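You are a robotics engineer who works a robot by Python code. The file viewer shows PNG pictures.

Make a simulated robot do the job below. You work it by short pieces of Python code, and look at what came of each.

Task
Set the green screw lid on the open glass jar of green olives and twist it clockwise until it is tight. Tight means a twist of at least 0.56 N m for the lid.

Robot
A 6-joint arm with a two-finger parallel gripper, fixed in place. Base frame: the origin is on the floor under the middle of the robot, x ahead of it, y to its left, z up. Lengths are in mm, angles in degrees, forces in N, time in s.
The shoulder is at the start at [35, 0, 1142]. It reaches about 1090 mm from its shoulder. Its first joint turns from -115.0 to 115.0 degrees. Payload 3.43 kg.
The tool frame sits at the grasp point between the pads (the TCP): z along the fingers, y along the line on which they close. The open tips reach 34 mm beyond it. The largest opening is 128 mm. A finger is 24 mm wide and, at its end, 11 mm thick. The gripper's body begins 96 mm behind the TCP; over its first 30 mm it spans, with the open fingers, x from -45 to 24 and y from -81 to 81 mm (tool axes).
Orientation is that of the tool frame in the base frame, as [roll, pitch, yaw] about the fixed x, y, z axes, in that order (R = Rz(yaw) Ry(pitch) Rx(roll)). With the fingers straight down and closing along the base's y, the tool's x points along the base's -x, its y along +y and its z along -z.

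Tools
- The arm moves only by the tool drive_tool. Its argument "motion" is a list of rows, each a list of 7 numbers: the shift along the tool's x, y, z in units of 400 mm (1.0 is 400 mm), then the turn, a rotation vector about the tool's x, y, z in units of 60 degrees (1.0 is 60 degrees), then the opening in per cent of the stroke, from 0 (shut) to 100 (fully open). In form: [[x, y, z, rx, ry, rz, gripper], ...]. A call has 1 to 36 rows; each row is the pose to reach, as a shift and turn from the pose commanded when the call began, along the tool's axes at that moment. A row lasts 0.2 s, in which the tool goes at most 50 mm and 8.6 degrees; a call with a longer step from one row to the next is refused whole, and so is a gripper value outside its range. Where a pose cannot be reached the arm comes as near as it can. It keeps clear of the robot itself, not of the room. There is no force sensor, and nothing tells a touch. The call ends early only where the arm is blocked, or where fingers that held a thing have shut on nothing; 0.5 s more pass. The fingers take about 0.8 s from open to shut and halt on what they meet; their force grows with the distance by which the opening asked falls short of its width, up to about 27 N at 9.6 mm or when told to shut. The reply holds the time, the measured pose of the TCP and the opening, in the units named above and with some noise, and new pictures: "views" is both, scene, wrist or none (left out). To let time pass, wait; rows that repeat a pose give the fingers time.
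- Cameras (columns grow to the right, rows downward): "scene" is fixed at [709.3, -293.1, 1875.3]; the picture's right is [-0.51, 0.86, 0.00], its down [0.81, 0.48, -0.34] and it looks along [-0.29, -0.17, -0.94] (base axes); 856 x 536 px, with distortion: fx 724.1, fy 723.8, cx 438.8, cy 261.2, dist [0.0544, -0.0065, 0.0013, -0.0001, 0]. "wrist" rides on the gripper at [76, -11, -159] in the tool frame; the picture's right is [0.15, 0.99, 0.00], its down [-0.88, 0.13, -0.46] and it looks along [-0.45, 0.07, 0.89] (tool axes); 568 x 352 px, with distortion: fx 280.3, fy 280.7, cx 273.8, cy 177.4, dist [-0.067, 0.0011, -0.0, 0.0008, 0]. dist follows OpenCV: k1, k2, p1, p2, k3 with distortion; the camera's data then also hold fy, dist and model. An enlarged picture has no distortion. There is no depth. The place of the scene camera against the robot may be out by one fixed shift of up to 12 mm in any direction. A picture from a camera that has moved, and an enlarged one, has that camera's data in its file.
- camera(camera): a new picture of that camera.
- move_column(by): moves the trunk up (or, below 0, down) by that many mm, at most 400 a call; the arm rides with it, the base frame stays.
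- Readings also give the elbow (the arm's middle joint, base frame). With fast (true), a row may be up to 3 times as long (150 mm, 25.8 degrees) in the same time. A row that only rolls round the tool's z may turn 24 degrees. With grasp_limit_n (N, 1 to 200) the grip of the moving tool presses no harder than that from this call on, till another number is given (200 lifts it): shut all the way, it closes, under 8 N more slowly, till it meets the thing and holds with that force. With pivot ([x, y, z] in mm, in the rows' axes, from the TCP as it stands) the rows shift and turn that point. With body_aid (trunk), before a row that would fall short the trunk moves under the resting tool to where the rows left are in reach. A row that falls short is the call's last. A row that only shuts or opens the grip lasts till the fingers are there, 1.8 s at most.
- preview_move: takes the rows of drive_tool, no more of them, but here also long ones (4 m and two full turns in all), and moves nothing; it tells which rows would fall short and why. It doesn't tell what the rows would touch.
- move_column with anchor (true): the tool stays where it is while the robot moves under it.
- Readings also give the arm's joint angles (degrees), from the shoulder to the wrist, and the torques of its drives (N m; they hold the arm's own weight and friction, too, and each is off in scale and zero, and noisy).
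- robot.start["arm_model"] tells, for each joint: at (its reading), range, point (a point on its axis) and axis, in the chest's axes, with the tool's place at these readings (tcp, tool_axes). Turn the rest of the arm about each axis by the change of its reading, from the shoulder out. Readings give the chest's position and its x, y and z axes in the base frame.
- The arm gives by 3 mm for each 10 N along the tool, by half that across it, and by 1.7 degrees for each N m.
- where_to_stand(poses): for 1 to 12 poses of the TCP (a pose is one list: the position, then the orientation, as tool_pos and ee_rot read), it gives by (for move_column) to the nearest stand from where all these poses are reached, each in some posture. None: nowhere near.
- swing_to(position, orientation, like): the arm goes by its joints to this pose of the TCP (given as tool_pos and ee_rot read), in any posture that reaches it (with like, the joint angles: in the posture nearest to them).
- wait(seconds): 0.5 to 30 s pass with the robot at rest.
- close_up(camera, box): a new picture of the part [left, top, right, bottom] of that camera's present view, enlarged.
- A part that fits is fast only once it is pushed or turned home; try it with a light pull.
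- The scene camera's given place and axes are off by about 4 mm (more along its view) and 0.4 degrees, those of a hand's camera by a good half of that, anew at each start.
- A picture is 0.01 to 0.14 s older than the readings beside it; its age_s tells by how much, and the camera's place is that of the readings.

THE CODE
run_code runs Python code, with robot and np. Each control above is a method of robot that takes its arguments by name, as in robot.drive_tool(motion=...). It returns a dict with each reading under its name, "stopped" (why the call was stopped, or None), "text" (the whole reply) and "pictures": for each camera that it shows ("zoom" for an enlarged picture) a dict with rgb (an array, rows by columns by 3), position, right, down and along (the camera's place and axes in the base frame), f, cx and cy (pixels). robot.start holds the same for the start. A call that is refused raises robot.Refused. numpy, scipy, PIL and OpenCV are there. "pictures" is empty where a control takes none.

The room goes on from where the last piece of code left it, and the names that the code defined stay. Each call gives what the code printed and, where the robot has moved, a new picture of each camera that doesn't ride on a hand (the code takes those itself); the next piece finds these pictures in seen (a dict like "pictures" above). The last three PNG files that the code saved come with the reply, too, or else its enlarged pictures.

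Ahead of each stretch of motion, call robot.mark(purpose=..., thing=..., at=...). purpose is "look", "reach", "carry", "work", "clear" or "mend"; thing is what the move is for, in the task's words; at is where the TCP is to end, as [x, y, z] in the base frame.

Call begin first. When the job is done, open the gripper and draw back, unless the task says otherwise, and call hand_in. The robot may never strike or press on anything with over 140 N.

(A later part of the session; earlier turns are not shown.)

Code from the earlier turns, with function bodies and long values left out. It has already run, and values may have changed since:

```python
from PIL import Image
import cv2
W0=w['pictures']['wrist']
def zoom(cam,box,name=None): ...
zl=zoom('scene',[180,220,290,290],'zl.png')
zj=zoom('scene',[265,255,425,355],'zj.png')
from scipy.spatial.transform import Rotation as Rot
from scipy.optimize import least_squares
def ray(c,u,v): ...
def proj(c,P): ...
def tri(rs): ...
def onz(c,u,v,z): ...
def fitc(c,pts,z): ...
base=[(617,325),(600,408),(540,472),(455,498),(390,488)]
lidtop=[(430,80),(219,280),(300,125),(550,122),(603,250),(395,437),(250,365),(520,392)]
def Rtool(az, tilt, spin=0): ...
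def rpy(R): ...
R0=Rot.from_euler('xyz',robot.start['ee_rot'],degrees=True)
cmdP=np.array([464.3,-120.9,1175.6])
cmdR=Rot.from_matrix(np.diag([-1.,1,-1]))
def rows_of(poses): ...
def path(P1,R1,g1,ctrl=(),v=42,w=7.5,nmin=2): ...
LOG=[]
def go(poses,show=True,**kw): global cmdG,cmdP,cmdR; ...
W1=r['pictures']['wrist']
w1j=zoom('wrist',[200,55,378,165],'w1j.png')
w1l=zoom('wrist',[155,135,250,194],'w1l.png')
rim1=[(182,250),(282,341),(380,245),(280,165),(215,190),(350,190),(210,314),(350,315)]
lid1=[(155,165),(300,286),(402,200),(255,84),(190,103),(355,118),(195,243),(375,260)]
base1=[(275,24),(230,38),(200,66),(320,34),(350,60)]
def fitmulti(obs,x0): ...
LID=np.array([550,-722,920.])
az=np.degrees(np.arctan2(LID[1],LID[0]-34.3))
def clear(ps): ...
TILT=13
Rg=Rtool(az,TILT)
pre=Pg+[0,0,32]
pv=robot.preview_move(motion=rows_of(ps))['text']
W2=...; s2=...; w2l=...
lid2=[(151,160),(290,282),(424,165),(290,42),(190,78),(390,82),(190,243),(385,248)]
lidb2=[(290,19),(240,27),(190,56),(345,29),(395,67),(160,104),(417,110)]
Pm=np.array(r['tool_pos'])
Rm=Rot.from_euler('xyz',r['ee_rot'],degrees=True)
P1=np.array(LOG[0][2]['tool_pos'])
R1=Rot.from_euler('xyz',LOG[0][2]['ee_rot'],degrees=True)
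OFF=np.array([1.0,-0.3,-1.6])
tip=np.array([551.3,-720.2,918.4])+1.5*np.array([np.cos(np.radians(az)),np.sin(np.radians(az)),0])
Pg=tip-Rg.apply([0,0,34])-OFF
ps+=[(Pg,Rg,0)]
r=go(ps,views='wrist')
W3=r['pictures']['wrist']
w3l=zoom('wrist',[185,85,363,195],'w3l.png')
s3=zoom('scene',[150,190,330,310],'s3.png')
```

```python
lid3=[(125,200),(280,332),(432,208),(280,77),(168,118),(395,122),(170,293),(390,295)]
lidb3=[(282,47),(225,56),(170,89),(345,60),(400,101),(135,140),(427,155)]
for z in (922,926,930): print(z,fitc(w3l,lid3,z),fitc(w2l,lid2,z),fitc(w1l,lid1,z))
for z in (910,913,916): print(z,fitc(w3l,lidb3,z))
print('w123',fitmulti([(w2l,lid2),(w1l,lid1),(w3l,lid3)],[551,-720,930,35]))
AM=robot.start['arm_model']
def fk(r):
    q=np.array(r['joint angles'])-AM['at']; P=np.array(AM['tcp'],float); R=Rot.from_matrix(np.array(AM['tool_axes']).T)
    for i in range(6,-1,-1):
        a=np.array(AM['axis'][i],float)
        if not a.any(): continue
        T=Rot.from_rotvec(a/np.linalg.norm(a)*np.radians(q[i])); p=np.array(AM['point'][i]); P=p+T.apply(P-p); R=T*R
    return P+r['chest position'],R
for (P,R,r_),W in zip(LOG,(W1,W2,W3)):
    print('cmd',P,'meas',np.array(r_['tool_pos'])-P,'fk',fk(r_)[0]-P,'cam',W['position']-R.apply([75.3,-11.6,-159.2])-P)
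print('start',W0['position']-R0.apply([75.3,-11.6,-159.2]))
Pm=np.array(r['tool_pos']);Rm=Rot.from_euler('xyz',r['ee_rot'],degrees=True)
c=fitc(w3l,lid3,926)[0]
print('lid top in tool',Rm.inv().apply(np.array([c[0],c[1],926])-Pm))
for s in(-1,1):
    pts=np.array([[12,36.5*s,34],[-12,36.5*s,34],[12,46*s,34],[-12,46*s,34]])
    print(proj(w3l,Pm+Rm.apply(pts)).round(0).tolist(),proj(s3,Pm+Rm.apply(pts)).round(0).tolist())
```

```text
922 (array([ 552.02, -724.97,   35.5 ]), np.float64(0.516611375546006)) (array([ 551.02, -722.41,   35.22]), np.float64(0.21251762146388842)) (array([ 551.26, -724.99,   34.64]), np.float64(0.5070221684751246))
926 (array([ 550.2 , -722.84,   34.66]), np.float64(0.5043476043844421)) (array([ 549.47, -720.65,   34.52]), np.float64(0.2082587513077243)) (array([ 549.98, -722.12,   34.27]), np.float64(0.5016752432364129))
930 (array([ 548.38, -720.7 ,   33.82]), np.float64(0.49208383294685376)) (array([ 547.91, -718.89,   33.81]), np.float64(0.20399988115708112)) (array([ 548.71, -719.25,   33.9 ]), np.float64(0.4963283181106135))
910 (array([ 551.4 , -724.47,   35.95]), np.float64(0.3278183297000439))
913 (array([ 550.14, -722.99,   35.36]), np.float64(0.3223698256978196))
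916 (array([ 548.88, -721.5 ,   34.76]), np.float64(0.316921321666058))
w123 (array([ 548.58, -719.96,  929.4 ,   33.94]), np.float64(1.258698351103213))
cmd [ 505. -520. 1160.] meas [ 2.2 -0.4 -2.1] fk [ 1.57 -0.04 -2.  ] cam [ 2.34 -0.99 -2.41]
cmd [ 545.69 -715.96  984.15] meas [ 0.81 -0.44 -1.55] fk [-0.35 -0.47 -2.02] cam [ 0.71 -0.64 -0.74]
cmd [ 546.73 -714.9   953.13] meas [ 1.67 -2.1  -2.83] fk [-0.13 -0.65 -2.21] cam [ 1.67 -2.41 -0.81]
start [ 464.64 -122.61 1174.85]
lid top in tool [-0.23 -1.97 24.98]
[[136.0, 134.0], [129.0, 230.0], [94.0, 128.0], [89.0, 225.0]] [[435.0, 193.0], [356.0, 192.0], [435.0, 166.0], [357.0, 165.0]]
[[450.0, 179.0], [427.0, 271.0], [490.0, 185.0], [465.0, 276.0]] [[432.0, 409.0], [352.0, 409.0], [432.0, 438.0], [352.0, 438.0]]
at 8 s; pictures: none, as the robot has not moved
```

```python
LT=np.array([1.,0,26]); OFF=np.array([1.3,-1,-1.8]); JAR=np.array([544.5,-534,1044.5])
def lidpose(L,a,g=0,tilt=None):
    R=Rtool(a,TILT if tilt is None else tilt); return (np.array(L,float)-R.apply(LT)-OFF,R,g)
def trap(n,a=0.25):
    t=np.linspace(0,1,n+1)[1:]
    return np.clip(np.where(t<a,t*t/(2*a),np.where(t>1-a,1-a-(1-t)**2/(2*a),t-a/2))/(1-a),0,1)
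def bez(C,s):
    c=[np.array(x,float) for x in C]
    while len(c)>1: c=[a*(1-s)+b*s for a,b in zip(c[:-1],c[1:])]
    return c[0]
L0=cmdP+OFF+cmdR.apply(LT); print(L0)
A0=112.
L1=JAR+[0,0,27]
n=26
sp=trap(n,0.2); sa=np.r_[0,0,trap(n-2,0.16)]
C=[L0,L0+[-6,8,150],L0+[-22,90,200],L1+[0,0,40],L1]
carry=[lidpose(bez(C,s),az+(A0-az)*a) for s,a in zip(sp,sa)]
for (P,R,g),s,a in zip(carry,sp,sa):
    Wc=P-R.apply([0,0,251]); L=bez(C,s)
    print(L,round(az+(A0-az)*a,1),'dj',np.linalg.norm(L[:2]-JAR[:2]).round(),'wrist',Wc,np.linalg.norm(Wc-[34.3,0,1141.7]).round(),'cam',P+R.apply([76,-11,-159]))
print(robot.preview_move(motion=rows_of(carry))['text'])
tw=carry[1::3]+[carry[-1]]+[lidpose(JAR+[0,0,3],a) for a in np.arange(A0,-215,-20)]
print(robot.preview_move(motion=rows_of(tw))['text'])
```

```text
[ 550.86 -719.86  925.77]
[ 550.75 -719.71  928.53] -54.5 dj 186.0 wrist [ 513.8  -668.79 1200.46] 825.0 cam [ 473.83 -631.77 1093.72]
[ 550.4  -719.12  936.66] -54.5 dj 185.0 wrist [ 513.45 -668.21 1208.59] 825.0 cam [ 473.48 -631.18 1101.85]
[ 549.77 -717.78  949.7 ] -53.4 dj 184.0 wrist [ 511.89 -667.55 1221.63] 825.0 cam [ 471.24 -631.28 1114.89]
[ 548.82 -715.17  966.92] -50.2 dj 181.0 wrist [ 508.23 -667.07 1238.85] 824.0 cam [ 465.6  -633.14 1132.11]
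[ 547.53 -710.62  987.32] -44.8 dj 177.0 wrist [ 502.69 -666.4  1259.24] 823.0 cam [ 457.07 -636.62 1152.51]
[ 546.   -703.86 1008.44] -37.3 dj 170.0 wrist [ 495.9  -665.7  1280.37] 822.0 cam [ 446.78 -642.12 1173.63]
[ 544.5 -695.6 1027.2] -29.0 dj 162.0 wrist [ 489.57 -664.84 1299.13] 821.0 cam [ 437.58 -648.56 1192.39]
[ 543.1  -686.06 1043.61] -20.8 dj 152.0 wrist [ 484.45 -663.31 1315.54] 820.0 cam [ 430.66 -654.67 1208.8 ]
[ 541.85 -675.43 1057.77] -12.5 dj 141.0 wrist [ 480.67 -661.14 1329.69] 820.0 cam [ 426.2  -660.31 1222.96]
[ 540.8  -663.91 1069.77] -4.3 dj 130.0 wrist [ 478.33 -658.35 1341.69] 819.0 cam [ 424.31 -665.36 1234.96]
[ 539.99 -651.69 1079.71] 4.0 dj 118.0 wrist [ 477.5  -654.97 1351.64] 818.0 cam [ 425.04 -669.66 1244.9 ]
[ 539.42 -638.99 1087.69] 12.3 dj 105.0 wrist [ 478.18 -651.01 1359.62] 818.0 cam [ 428.38 -673.09 1252.88]
[ 539.12 -626.03 1093.81] 20.5 dj 92.0 wrist [ 480.37 -646.52 1365.74] 817.0 cam [ 434.25 -675.52 1259.  ]
[ 539.08 -613.03 1098.17] 28.8 dj 79.0 wrist [ 484.01 -641.55 1370.09] 816.0 cam [ 442.54 -676.87 1263.35]
[ 539.29 -600.22 1100.86] 37.0 dj 66.0 wrist [ 489.02 -636.15 1372.78] 815.0 cam [ 453.04 -677.07 1266.05]
[ 539.71 -587.83 1101.99] 45.3 dj 54.0 wrist [ 495.26 -630.42 1373.91] 815.0 cam [ 465.53 -676.07 1267.17]
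[ 540.33 -576.11 1101.65] 53.5 dj 42.0 wrist [ 502.58 -624.45 1373.57] 814.0 cam [ 479.72 -673.9  1266.84]
[ 541.08 -565.31 1099.95] 61.8 dj 31.0 wrist [ 510.79 -618.37 1371.87] 814.0 cam [ 495.27 -670.59 1265.14]
[ 541.91 -555.68 1096.98] 70.1 dj 22.0 wrist [ 519.69 -612.34 1368.91] 814.0 cam [ 511.83 -666.25 1262.17]
[ 542.76 -547.49 1092.86] 78.3 dj 14.0 wrist [ 529.03 -606.55 1364.78] 814.0 cam [ 528.99 -661.03 1258.04]
[ 543.52 -541.01 1087.69] 86.6 dj 7.0 wrist [ 538.55 -601.24 1359.62] 814.0 cam [ 546.34 -655.16 1252.88]
[ 544.06 -536.97 1082.43] 94.8 dj 3.0 wrist [ 547.92 -597.09 1354.35] 816.0 cam [ 563.37 -649.33 1247.61]
[ 544.35 -534.96 1077.88] 102.3 dj 1.0 wrist [ 556.14 -593.89 1349.8 ] 818.0 cam [ 578.28 -643.67 1243.07]
[ 544.47 -534.19 1074.4 ] 107.7 dj 0.0 wrist [ 561.82 -591.63 1346.33] 819.0 cam [ 588.52 -639.11 1239.59]
[ 544.5  -534.01 1072.24] 110.9 dj 0.0 wrist [ 565.1  -590.3  1344.16] 819.0 cam [ 594.43 -636.21 1237.42]
[ 544.5 -534.  1071.5] 112.0 dj 0.0 wrist [ 566.18 -589.87 1343.43] 819.0 cam [ 596.36 -635.22 1236.69]
every row is in reach
every row is in reach
at 8 s; pictures: scene
```

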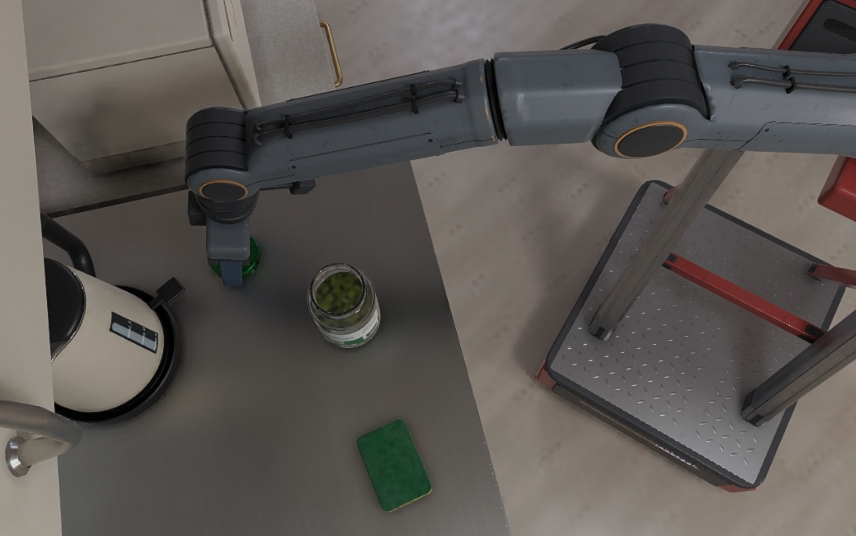

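```python
robot.mark(purpose='carry',thing='green screw lid',at=[float(x) for x in lidpose(JAR+[0,0,5],A0)[0]+OFF])
r=go(carry,views='wrist'); W4=r['pictures']['wrist']; Image.fromarray(W4['rgb']).save('w4.png')
w4l=zoom('wrist',[185,85,363,195])
w4j=zoom('wrist',[150,45,392,195],'w4j.png')
s4=zoom('scene',[265,245,425,355],'s4.png')
```

```text
time: 13.7
tool_pos: [547.3, -537.9, 1099.0]
ee_rot: [-179.9, 13.0, -67.9]
finger_gap: 70.3
joint angles: [48.0, 56.5, 0.0, 38.6, 4.6, 97.0, -159.9]
joint torques: [-0.17, -46.71, 0.36, -9.45, 0.04, 0.42, 0.03]
elbow: [282.3, -276.1, 1341.2]
joints allow a turn about the tool's z of: [330.0, -10.0]
trunk travel left (down, up): [-657.0, 133.0]
chest position: [34.3, 0.1, 1141.7]
chest axes: [[1.0, 0.0, -0.0001], [0.0, 1.0, 0.0001], [0.0001, -0.0001, 1.0]]
rows 26 err [ 2.27 -0.38  0.14] [ 0.04 -0.09  0.08]
at 14 s; pictures: scene, w4.png, w4j.png, s4.png
```

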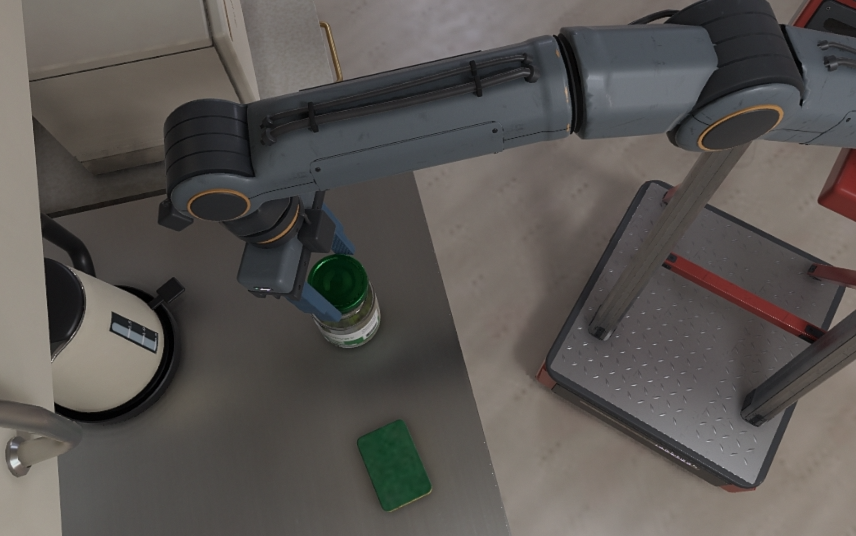

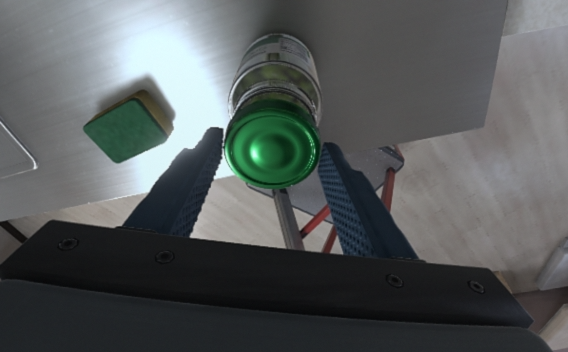

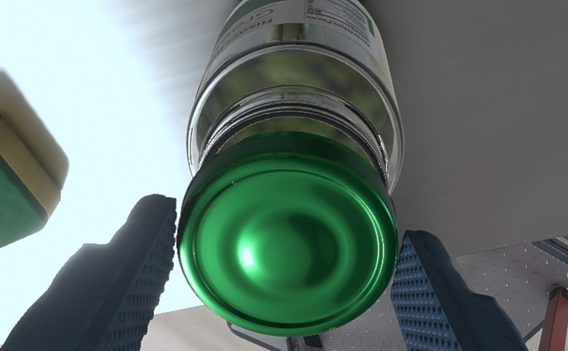

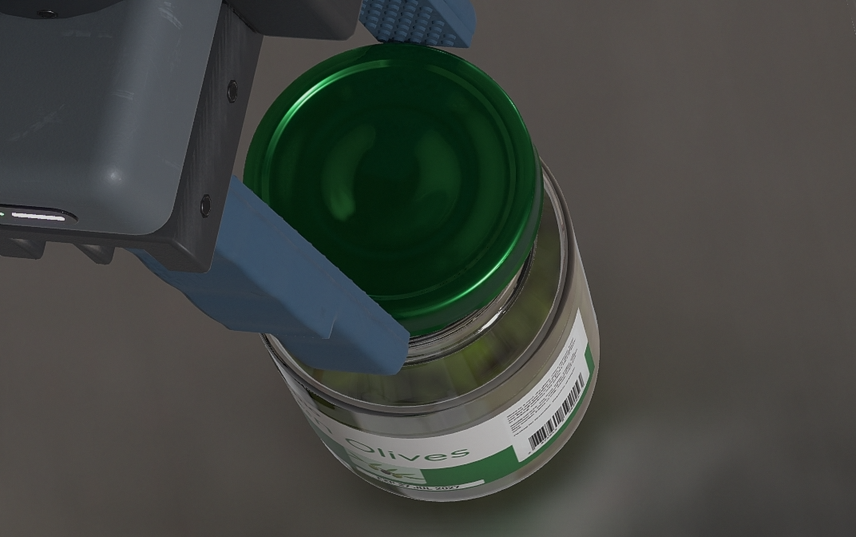

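```python
w4k=zoom('wrist',[190,25,360,130],'w4k.png')
Image.fromarray(np.vstack([w3l['rgb'],w4l['rgb']])).save('cmp.png')
def greenpts(c,thr=12):
    a=c['rgb'].astype(int); m=((a[...,1]-a[...,0]>thr)&(a[...,1]-a[...,2]>thr*.6)).astype(np.uint8)
    return m
lid4s=[(390,42),(300,75),(245,165),(480,70),(535,175),(505,262),(420,311)]
lidb4s=[(543,205),(520,275),(470,318),(420,335)]
for z in (1070,1073,1076): print(z,fitc(s4,lid4s,z),fitc(w4l,lid3,z))
print('both',fitmulti([(s4,lid4s),(w4l,lid3)],[544,-534,1072,35]))
print('cam-based TCP',W4['position']-cmdR.apply([75.3,-11.6,-159.2])-cmdP, fk(r)[0]-cmdP)
def circ(c,r_,z,n=90):
    t=np.linspace(0,2*np.pi,n); return np.c_[c[0]+r_*np.cos(t),c[1]+r_*np.sin(t),np.full(n,z)]
def overlay(c,cs,name,sc=2):
    im=cv2.resize(c['rgb'],None,fx=sc,fy=sc,interpolation=cv2.INTER_CUBIC)
    for P in cs:
        for u,v in proj(c,P): cv2.circle(im,(int((u+.5)*sc),int((v+.5)*sc)),1,(255,0,0),-1)
    Image.fromarray(im).save(name)
overlay(w4k,[circ(JAR,32.7,1044.5),circ(JAR,41,916)],'ov.png')
```

```text
1070 (array([ 540.44, -532.04,   34.87]), np.float64(0.5832720470379442)) (array([ 545.78, -532.72,   35.17]), np.float64(0.5222411993381257))
1073 (array([ 541.07, -531.15,   34.74]), np.float64(0.5810991721661551)) (array([ 546.73, -534.61,   34.54]), np.float64(0.5128201312838314))
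1076 (array([ 541.7 , -530.26,   34.61]), np.float64(0.5789262973415887)) (array([ 547.69, -536.5 ,   33.9 ]), np.float64(0.5033990630367242))
both (array([ 543.55, -532.4 , 1069.14,   35.54]), np.float64(3.3045658652012264))
cam-based TCP [ 1.92 -3.09 -0.74] [ 0.8  -0.74 -0.68]
at 14 s; pictures: w4k.png, cmp.png, ov.png
```

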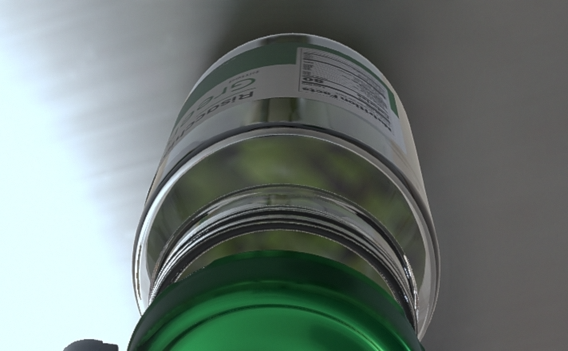

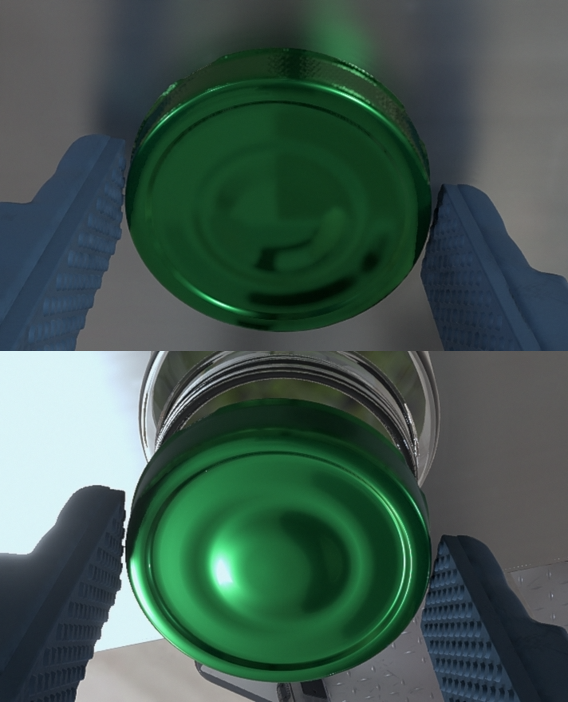

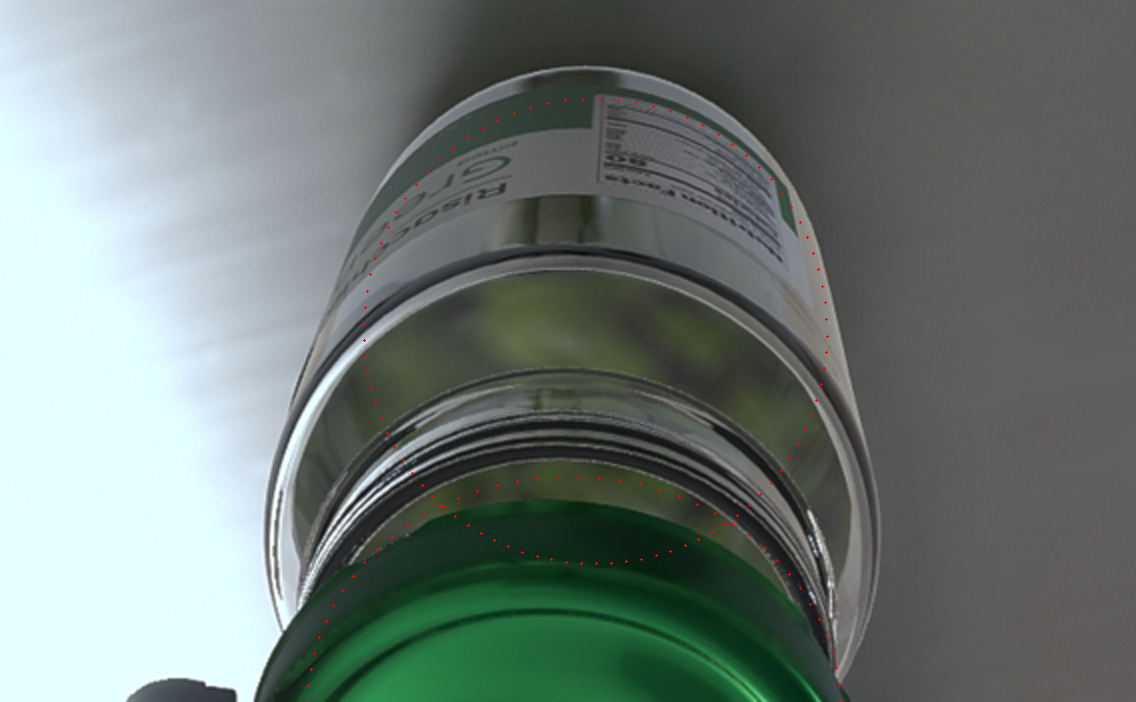

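```python
w4m=zoom('wrist',[228,68,322,126])
Image.fromarray(cv2.resize(w4m['rgb'],None,fx=2,fy=2,interpolation=cv2.INTER_CUBIC)).save('w4m.png')
Image.fromarray(cv2.resize(w1j['rgb'][:,130:440],None,fx=3,fy=3,interpolation=cv2.INTER_CUBIC)).save('a.png')
Image.fromarray(cv2.resize(zj['rgb'][20:370,200:600],None,fx=3,fy=3,interpolation=cv2.INTER_CUBIC)).save('b.png')
base4=[(292,33),(240,45),(205,77),(345,46),(385,80)]
for z in (908,912,916,920): print(z,fitc(w4k,base4,z),fitc(w1j,base1,z),fitc(zj,base,z))
```

```text
908 (array([ 547.74, -536.44,   40.35]), np.float64(0.3355843025210703)) (array([ 544.69, -538.  ,   41.44]), np.float64(0.18802818749644956)) (array([ 541.95, -534.98,   41.67]), np.float64(0.11263235874671551))
912 (array([ 548.36, -537.67,   39.86]), np.float64(0.3314955508409554)) (array([ 543.53, -537.13,   41.02]), np.float64(0.1861158744484257)) (array([ 542.65, -533.98,   41.5 ]), np.float64(0.1121665990425953))
916 (array([ 548.98, -538.9 ,   39.37]), np.float64(0.327406798830161)) (array([ 542.37, -536.27,   40.6 ]), np.float64(0.18420356131850468)) (array([ 543.34, -532.98,   41.33]), np.float64(0.11170083928101349))
920 (array([ 549.6 , -540.14,   38.87]), np.float64(0.3233180472101864)) (array([ 541.21, -535.41,   40.18]), np.float64(0.1822912479629366)) (array([ 544.03, -531.98,   41.16]), np.float64(0.11123507959680978))
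at 14 s; pictures: w4m.png, a.png, b.png
```

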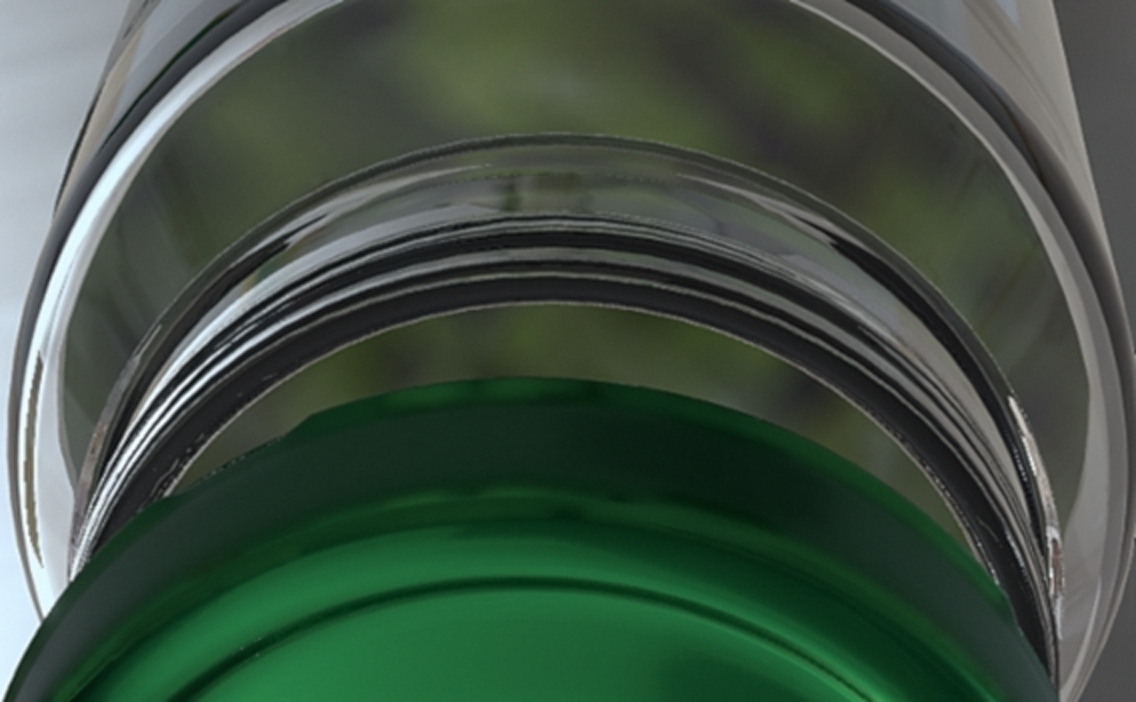

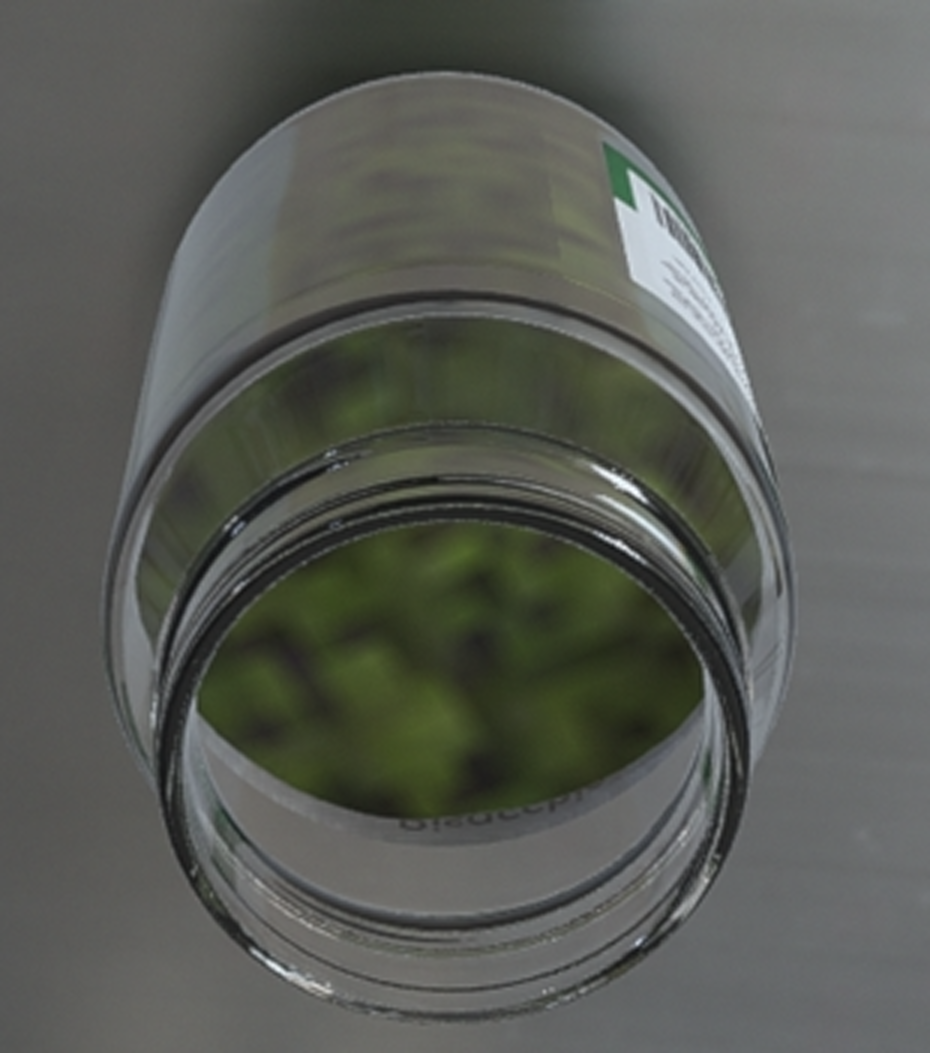

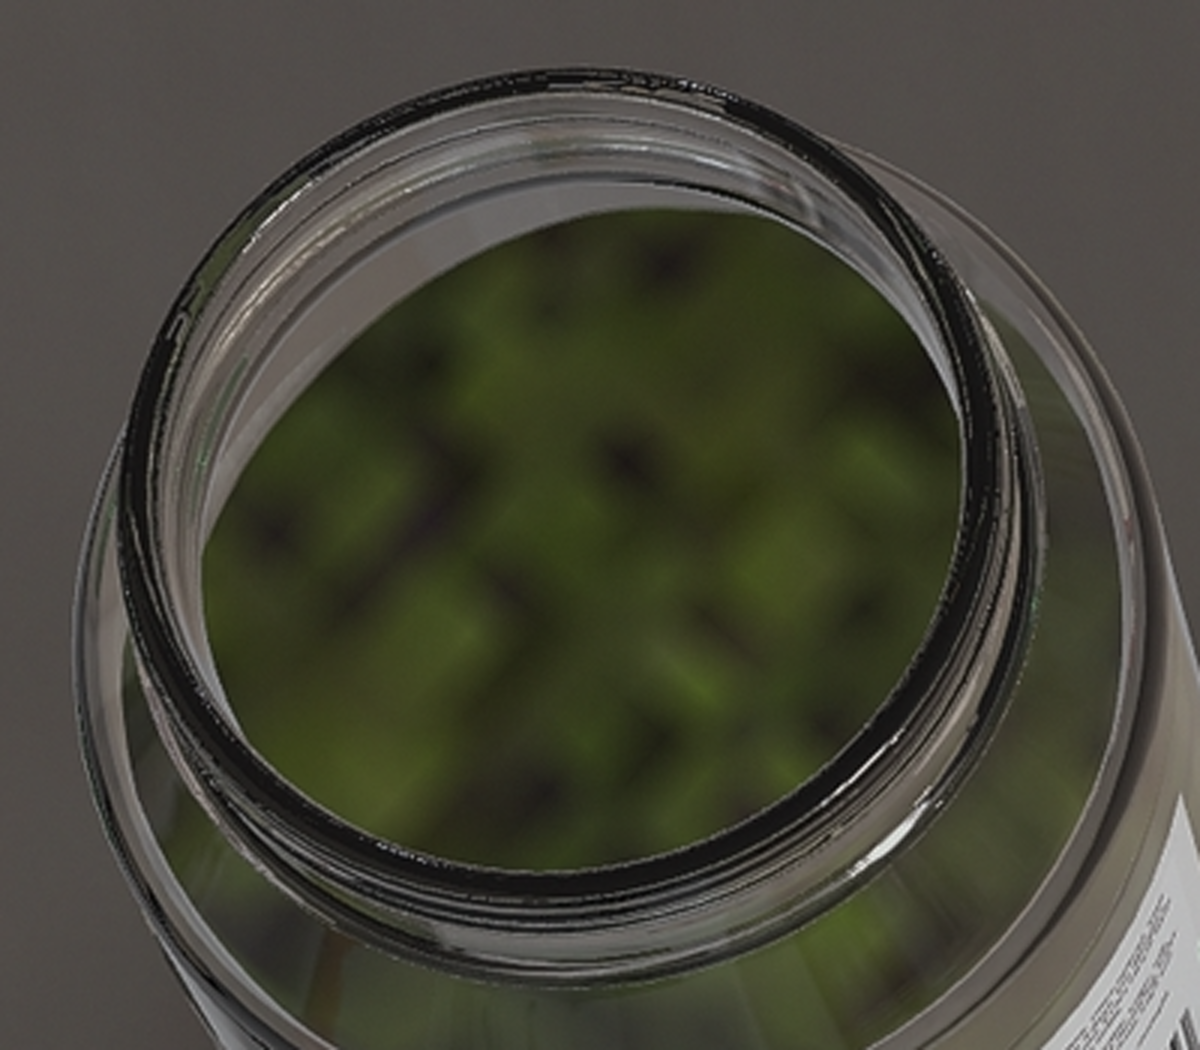

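```python
in4=[((u+.5)/2-.5,(v+.5)/2-.5) for u,v in [(560,302),(400,325),(280,385),(185,475),(700,320),(830,390),(930,482),(990,570)]]
ins=[((u+.5)/3-.5+200,(v+.5)/3-.5+20) for u,v in [(590,95),(420,128),(255,240),(160,420),(165,600),(250,755),(400,848),(540,871),(720,838),(870,725),(950,570),(958,400),(900,250),(760,132)]]
in1=[((u+.5)/3-.5+130,(v+.5)/3-.5) for u,v in [(460,521),(320,552),(215,660),(600,555),(690,660)]]
for z in (1038,1041,1044,1047): print(z,fitc(w4m,in4,z),fitc(zj,ins,z),fitc(w1j,in1,z))
def adj(c,dp,dr,dn=0):
    M=np.array([c['right'],c['down'],c['along']]).T
    M2=M@Rot.from_rotvec(np.radians(dr)).as_matrix()
    d=dict(c); d['position']=c['position']+M@dp+dn; d['right'],d['down'],d['along']=M2.T; return d
def cres(c,pts,C,r_): return np.linalg.norm(np.array([onz(c,u,v,C[2])[:2] for u,v in pts])-C[:2],axis=1)-r_
def F(q):
    sp_,sr,wp,wr=q[0:3],q[3:6],q[6:9],q[9:12]; n=q[12:24].reshape(4,3)
    J,La,Lb,Lc=q[24:27],q[27:30],q[30:33],np.r_[q[33:35],q[29]]; ri,ro,rl,rb,zb=q[35:40]
    S=lambda c:adj(c,sp_,sr); W=lambda c,i:adj(c,wp,wr,n[i])
    res=[cres(S(zj),ins,J,ri),cres(W(w1j,0),in1,J,ri),cres(W(w4m,3),in4,J,ri),cres(W(w1j,0),rim1,J,ro),
      cres(S(zl),lidtop,La,rl),cres(W(w1l,0),lid1,La,rl),cres(W(w2l,1),lid2,La,rl),cres(W(w3l,2),lid3,Lc,rl),
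      cres(S(s4),lid4s,Lb,rl),cres(W(w4l,3),lid3,Lb,rl)]
    B=np.r_[J[:2],zb]
    res+=[cres(S(zj),base,B,rb),cres(W(w1j,0),base1,B,rb),cres(W(w4k,3),base4,B,rb)]
    res=[x/.35 for x in res]
    res+=[sp_/[5,5,7],sr/.4,wp/[2,2,3],wr/.25,n.ravel()/.9,(Lc-La)[:2]/1.5]
    # fingertips
    Pm=np.array(LOG[2][2]['tool_pos']);Rm=LOG[2][1]
    c=adj(w3l,wp,wr); c['position']=c['position']-w3l['position']+Pm+Rm.apply([75.6,-11.3,-159.1])
    pr=proj(c,Pm+Rm.apply([[12,-38.5,34],[-12,-38.5,34],[12,38.5,34],[-12,38.5,34]]))
    res+=[(pr-np.array([[126,140],[119,235],[441,185],[420,270]])).mean(0)/3]
    return np.concatenate(res)
q0=np.r_[np.zeros(24),544,-534,1044,550,-721,926,544,-534,1072,550,-721,31,33,34.5,41,916]
o=least_squares(F,q0); q=o.x; cov=np.linalg.inv(o.jac.T@o.jac); sd=np.sqrt(np.diag(cov))
print('rms',np.sqrt((o.fun**2).mean()));print('cams',q[:12]);print('n',q[12:24]);print('J',q[24:27],sd[24:27],'La',q[27:30],'Lb',q[30:33],q[33:])
D=np.zeros((3,40));D[:,24:27]=np.eye(3);D[:,30:33]=-np.eye(3); print('J-Lb',D@q,np.sqrt(np.diag(D@cov@D.T)))
```

```text
1038 (array([ 546.25, -534.33,   30.72]), np.float64(0.27812038779601167)) (array([ 541.08, -536.49,   30.76]), np.float64(0.31966237902192063)) (array([ 544.02, -537.37,   28.92]), np.float64(0.30797749524162654))
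1041 (array([ 547.04, -535.89,   30.25]), np.float64(0.2739128175842893)) (array([ 541.68, -535.61,   30.65]), np.float64(0.3185170462668552)) (array([ 542.73, -536.41,   28.59]), np.float64(0.3044684467184595))
1044 (array([ 547.83, -537.45,   29.79]), np.float64(0.2697052473879893)) (array([ 542.28, -534.74,   30.54]), np.float64(0.31737171343689496)) (array([ 541.44, -535.45,   28.26]), np.float64(0.3009593983111287))
1047 (array([ 548.62, -539.01,   29.32]), np.float64(0.2654976772426245)) (array([ 542.88, -533.87,   30.43]), np.float64(0.3162263806726209)) (array([ 540.15, -534.49,   27.94]), np.float64(0.2974503497826362))
rms 0.7372690327077205
cams [-4.71  2.96 16.99  0.04 -0.05  0.03  1.24  1.35  2.79  0.17  0.05  0.05]
n [-0.06  0.15  1.27  0.41 -0.68 -0.09 -0.01  0.31 -0.63 -0.41  0.35 -0.25]
J [ 545.34 -536.31 1043.96] [0.58 0.57 1.55] La [ 552.04 -721.5   925.32] Lb [ 544.08 -533.16 1071.49] [ 552.06 -722.36   29.87   32.44   34.24   40.55  911.82]
J-Lb [  1.26  -3.15 -27.53] [0.22 0.18 0.52]
at 14 s; pictures: none, as the robot has not moved
```

```python
JC=L1+np.array([1.3,-3.1,-27.5])   # command-frame place where lid top would be level with the rim
C=[L1,JC+[0,0,20],JC+[0,0,18],JC+[0,0,5.5]]
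ps=[lidpose(bez(C,s),A0) for s in trap(6,.3)]
robot.mark(purpose='carry',thing='green screw lid',at=[float(x) for x in ps[-1][0]+OFF])
r=go(ps,views='wrist'); W5=r['pictures']['wrist']
print('fk',fk(r)[0]-cmdP)
w5l=zoom('wrist',[185,85,363,195])
w5j=zoom('wrist',[140,30,402,195],'w5j.png')
s5=zoom('scene',[265,245,425,355],'s5.png')
```

```text
time: 15.0
tool_pos: [547.4, -540.9, 1076.6]
ee_rot: [-179.9, 13.0, -68.0]
finger_gap: 70.1
joint angles: [48.1, 57.4, 0.0, 39.9, 4.6, 94.9, -160.1]
joint torques: [0.17, -44.02, 0.62, -8.99, -0.31, 0.2, -0.05]
elbow: [286.5, -282.3, 1334.9]
joints allow a turn about the tool's z of: [330.0, -10.0]
trunk travel left (down, up): [-657.0, 133.0]
chest position: [34.4, 0.2, 1141.7]
chest axes: [[1.0, 0.0001, -0.0001], [-0.0001, 1.0, 0.0001], [0.0001, -0.0001, 1.0]]
rows 6 err [ 1.07 -0.28 -0.26] [ 0.04 -0.09 -0.02]
fk [ 0.37 -0.23 -0.67]
at 15 s; pictures: scene, w5j.png, s5.png
```

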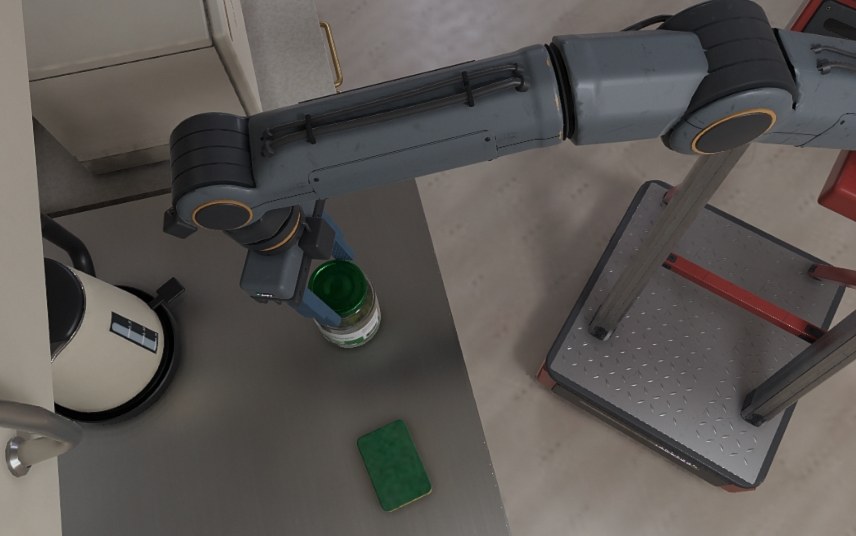

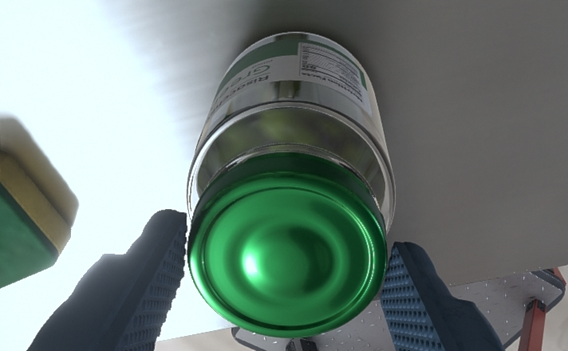

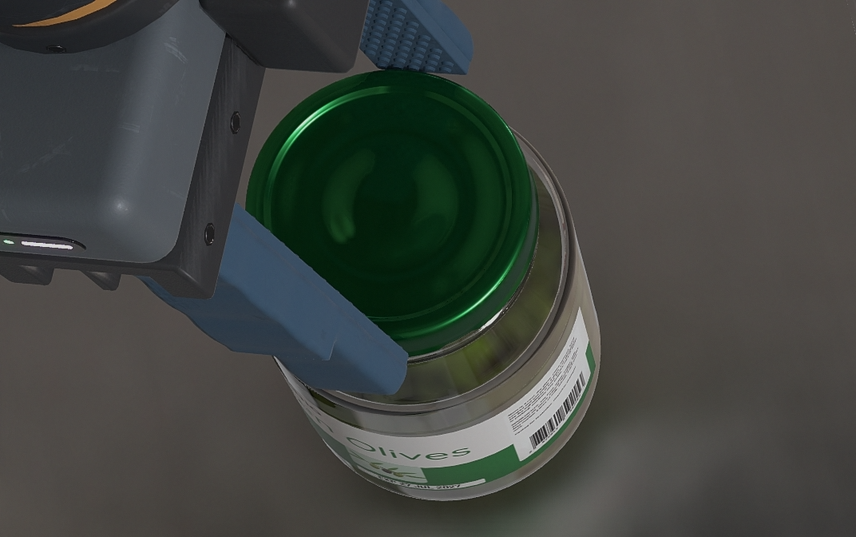

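```python
curA=A0; curH=5.5
def twist(dA,H1,w=8.2,hfrac=0.3,a=None):
    global curA,curH
    for n in range(2,37):
        s=trap(n,min(0.4,2/n))
        if np.diff(np.r_[0,s]).max()*abs(dA)<=w: break
    t=np.linspace(0,1,n+1)[1:]
    ps=[lidpose(JC+[0,0,curH+(H1-curH)*min(1,tt/hfrac)],curA-dA*x) for x,tt in zip(s,t)]
    robot.mark(purpose='work',thing='green screw lid',at=[float(x) for x in ps[-1][0]+OFF])
    r=go(ps,views='wrist'); curA-=dA; curH=H1
    print('fk',fk(r)[0]-cmdP,'turned',A0-curA)
    return r
r=twist(120,1.5)
w6l=zoom('wrist',[185,85,363,195])
w6j=zoom('wrist',[140,30,402,195],'w6j.png')
s6=zoom('scene',[265,245,425,355],'s6.png')
```

```text
time: 18.7
tool_pos: [541.5, -535.7, 1075.2]
ee_rot: [-180.0, 13.5, 172.2]
finger_gap: 70.4
joint angles: [49.7, 37.8, 0.0, 75.6, 10.7, 56.8, -47.0]
joint torques: [0.87, -33.51, 0.71, -7.18, -0.76, 0.41, 0.03]
elbow: [222.8, -218.4, 1447.9]
joints allow a turn about the tool's z of: [220.0, -120.0]
trunk travel left (down, up): [-657.0, 133.0]
chest position: [34.3, 0.4, 1141.7]
chest axes: [[1.0, 0.0001, 0.0], [-0.0001, 1.0, -0.0001], [0.0, 0.0001, 1.0]]
rows 17 err [ 1.83 -0.28  2.34] [-0.07 -0.5   0.2 ]
fk [ 0.24 -0.16  2.42] turned 120.0
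at 19 s; pictures: scene, w6j.png, s6.png
```

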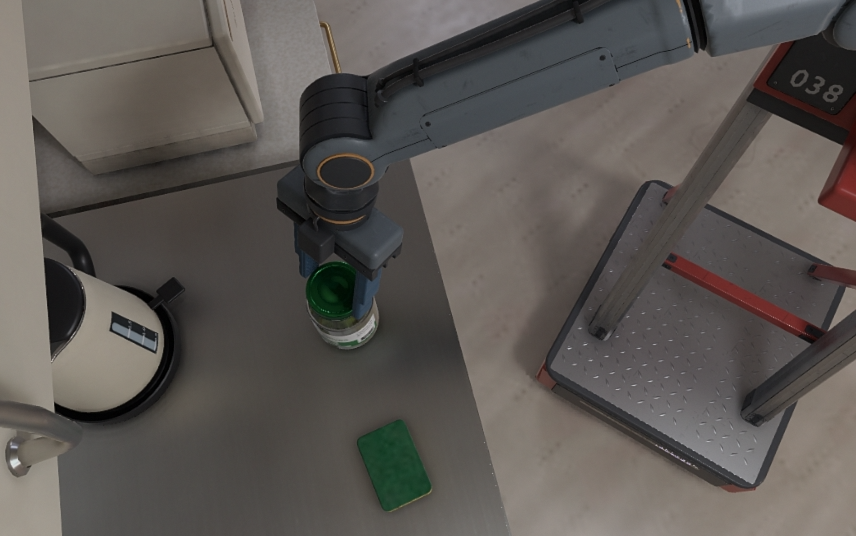

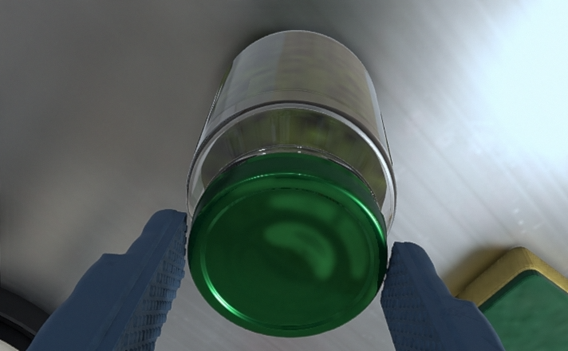

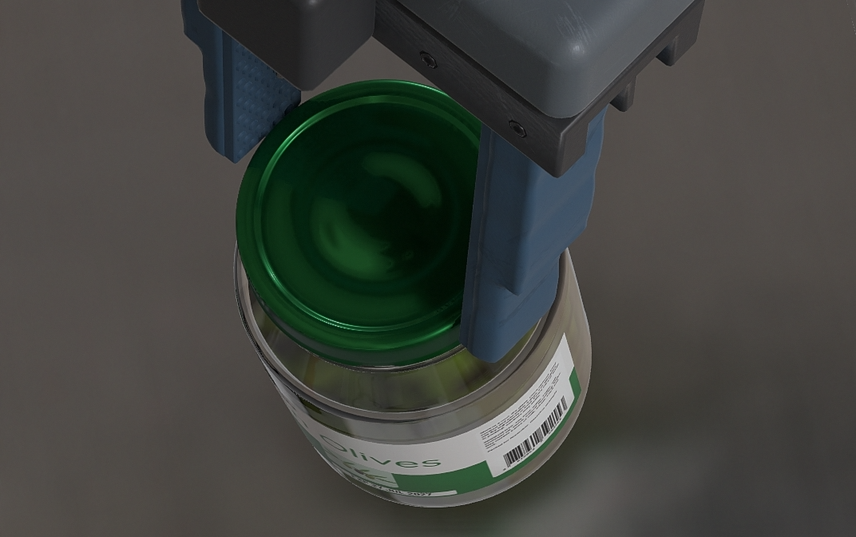

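```python
SC=lambda c:adj(c,q[0:3],q[3:6])
J0=q[24:26].copy()
from scipy.ndimage import map_coordinates,gaussian_filter
TH,ZZ=np.meshgrid(np.radians(np.arange(5,120,0.5)),np.arange(925,995,0.7))
def samp(c,x,y,phi,sig=1.5,R_=41.):
    P=np.c_[x+R_*np.cos(TH.ravel()+np.radians(phi)),y+R_*np.sin(TH.ravel()+np.radians(phi)),ZZ.ravel()]
    d=SC(c); Q=P-d['position']; zz=Q@d['along']; u=d['cx']+d['f']*(Q@d['right'])/zz; v=d['cy']+d['f']*(Q@d['down'])/zz
    k=('g',sig)
    if k not in c: c[k]=gaussian_filter(c['rgb'][...,0].astype(float),sig)
    a=map_coordinates(c[k],[v,u],order=1); return (a-a.mean())/a.std()
def jarpose(c,x0=(0,0,0)):
    x=np.array(x0,float)
    for sig in (8,4,1.5):
        ref=samp(s4,*J0,0,sig)
        o=least_squares(lambda p:samp(c,J0[0]+p[0],J0[1]+p[1],p[2],sig)-ref,x,diff_step=None,loss='soft_l1',f_scale=.3); x=o.x
    return x,np.sqrt((o.fun**2).mean())
print(jarpose(s5),jarpose(s6,(2,-1,-8)))
print(fitc(SC(s5),[(392,69),(300,104),(247,190),(480,96),(531,200),(500,288),(420,333)],1049.5))
print(fitc(SC(s6),[(385,79),(290,113),(236,215),(475,110),(262,295),(360,349),(430,340)],1049))
for i in (3,4,5): print(LOG[i][0],fk(LOG[i][2])[0]+fk(LOG[i][2])[1].apply(LT))
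Image.fromarray(np.vstack([w5l['rgb'],w6l['rgb']])).save('cmp.png')
```

```text
(array([-0.4 ,  0.08, -0.03]), np.float64(0.030009079137739397)) (array([ 2.72, -1.12, -7.02]), np.float64(0.12792322210195692))
(array([ 544.55, -536.22,   34.25]), np.float64(0.5741395171604253))
(array([ 547.77, -536.96,   34.24]), np.float64(0.2665959223021801))
[ 545.03 -537.52 1098.86] [ 544.08 -533.73 1072.62]
[ 546.33 -540.62 1076.86] [ 544.94 -536.28 1050.64]
[ 539.67 -535.42 1072.86] [ 544.99 -536.32 1049.77]
at 19 s; pictures: cmp.png
```

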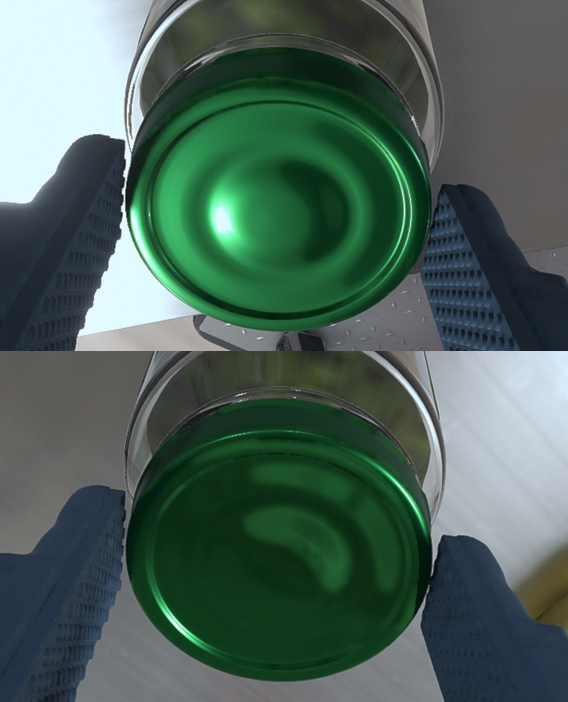

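```python
def shift_axis(e):
    global LT,JC
    e=np.r_[e,0]
    LT=LT+Rtool(0,TILT).inv().apply(e); JC=JC+Rot.from_euler('z',curA,degrees=True).apply(e)
shift_axis([1.6,0.65])
print(lidpose(JC+[0,0,curH],curA)[0]-cmdP)
r=twist(125,-2.0)
print(fk(r)[0]+fk(r)[1].apply(LT))
w7l=zoom('wrist',[185,85,363,195])
w7j=zoom('wrist',[140,30,402,195],'w7j.png')
s7=zoom('scene',[265,245,425,355],'s7.png')
print(jarpose(s7,(2.7,-1,-8)))
```

```text
[0. 0. 0.]
time: 22.5
tool_pos: [551.1, -533.4, 1075.0]
ee_rot: [179.9, 13.1, 47.2]
finger_gap: 70.4
joint angles: [41.5, 45.4, 0.0, 62.5, -13.8, 72.8, 95.4]
joint torques: [-1.38, -30.52, -0.11, -5.04, 1.28, 0.31, 0.02]
elbow: [279.3, -217.0, 1406.7]
joints allow a turn about the tool's z of: [70.0, -260.0]
trunk travel left (down, up): [-657.0, 133.0]
chest position: [34.0, 0.4, 1141.7]
chest axes: [[1.0, -0.0002, 0.0002], [0.0002, 1.0, -0.0001], [-0.0002, 0.0001, 1.0]]
rows 18 err [ 0.98 -2.9   5.64] [-0.14 -0.    0.22]
fk [-0.38 -1.83  3.58] turned 245.0
[ 545.79 -537.6  1047.4 ]
(array([-3.18, -2.23, -0.12]), np.float64(0.9850216719177286))
at 22 s; pictures: scene, w7j.png, s7.png
```

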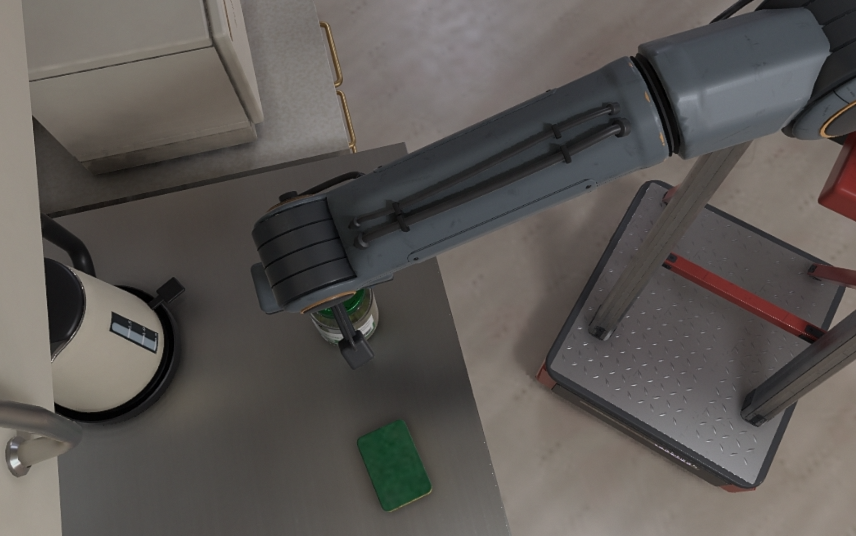

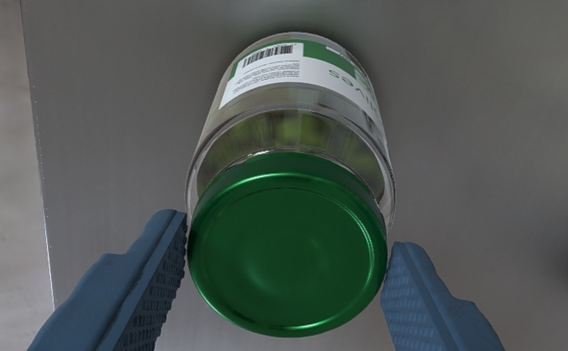

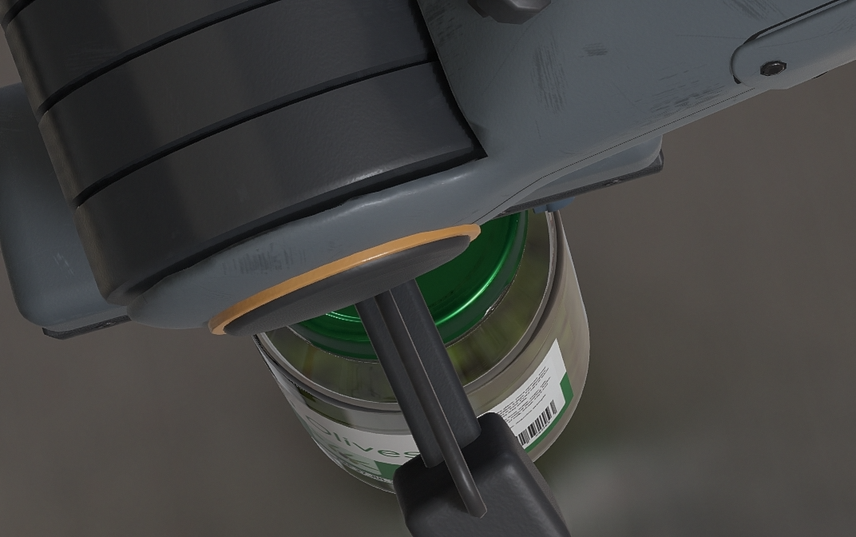

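```python
r=twist(55,-5.0)
print(fk(r)[0]+fk(r)[1].apply(LT))
w8l=zoom('wrist',[185,85,363,195])
w8j=zoom('wrist',[140,30,402,195],'w8j.png')
s8=zoom('scene',[265,245,425,355],'s8.png')
print(jarpose(s8,(1.5,-2,-12)))
Image.fromarray(np.vstack([w7l['rgb'],w8l['rgb']])).save('cmp.png')
```

```text
time: 24.5
tool_pos: [552.5, -536.9, 1072.5]
ee_rot: [179.8, 13.0, -7.4]
finger_gap: 70.7
joint angles: [43.5, 55.6, 0.0, 44.0, -7.7, 90.9, 144.6]
joint torques: [-0.67, -31.15, -0.28, -4.7, 0.4, -0.08, 0.23]
elbow: [303.2, -254.3, 1345.5]
joints allow a turn about the tool's z of: [20.0, -310.0]
trunk travel left (down, up): [-657.0, 133.0]
chest position: [34.0, 0.5, 1141.7]
chest axes: [[1.0, 0.0, 0.0003], [0.0, 1.0, -0.0002], [-0.0003, 0.0002, 1.0]]
rows 9 err [-0.18 -0.96  6.14] [-0.19  0.03  0.64]
fk [-1.2  -1.09  4.6 ] turned 300.0
[ 544.96 -536.88 1045.4 ]
(array([  1.52,  -1.9 , -50.27]), np.float64(0.6004028269795029))
at 24 s; pictures: scene, w8j.png, s8.png, cmp.png
```

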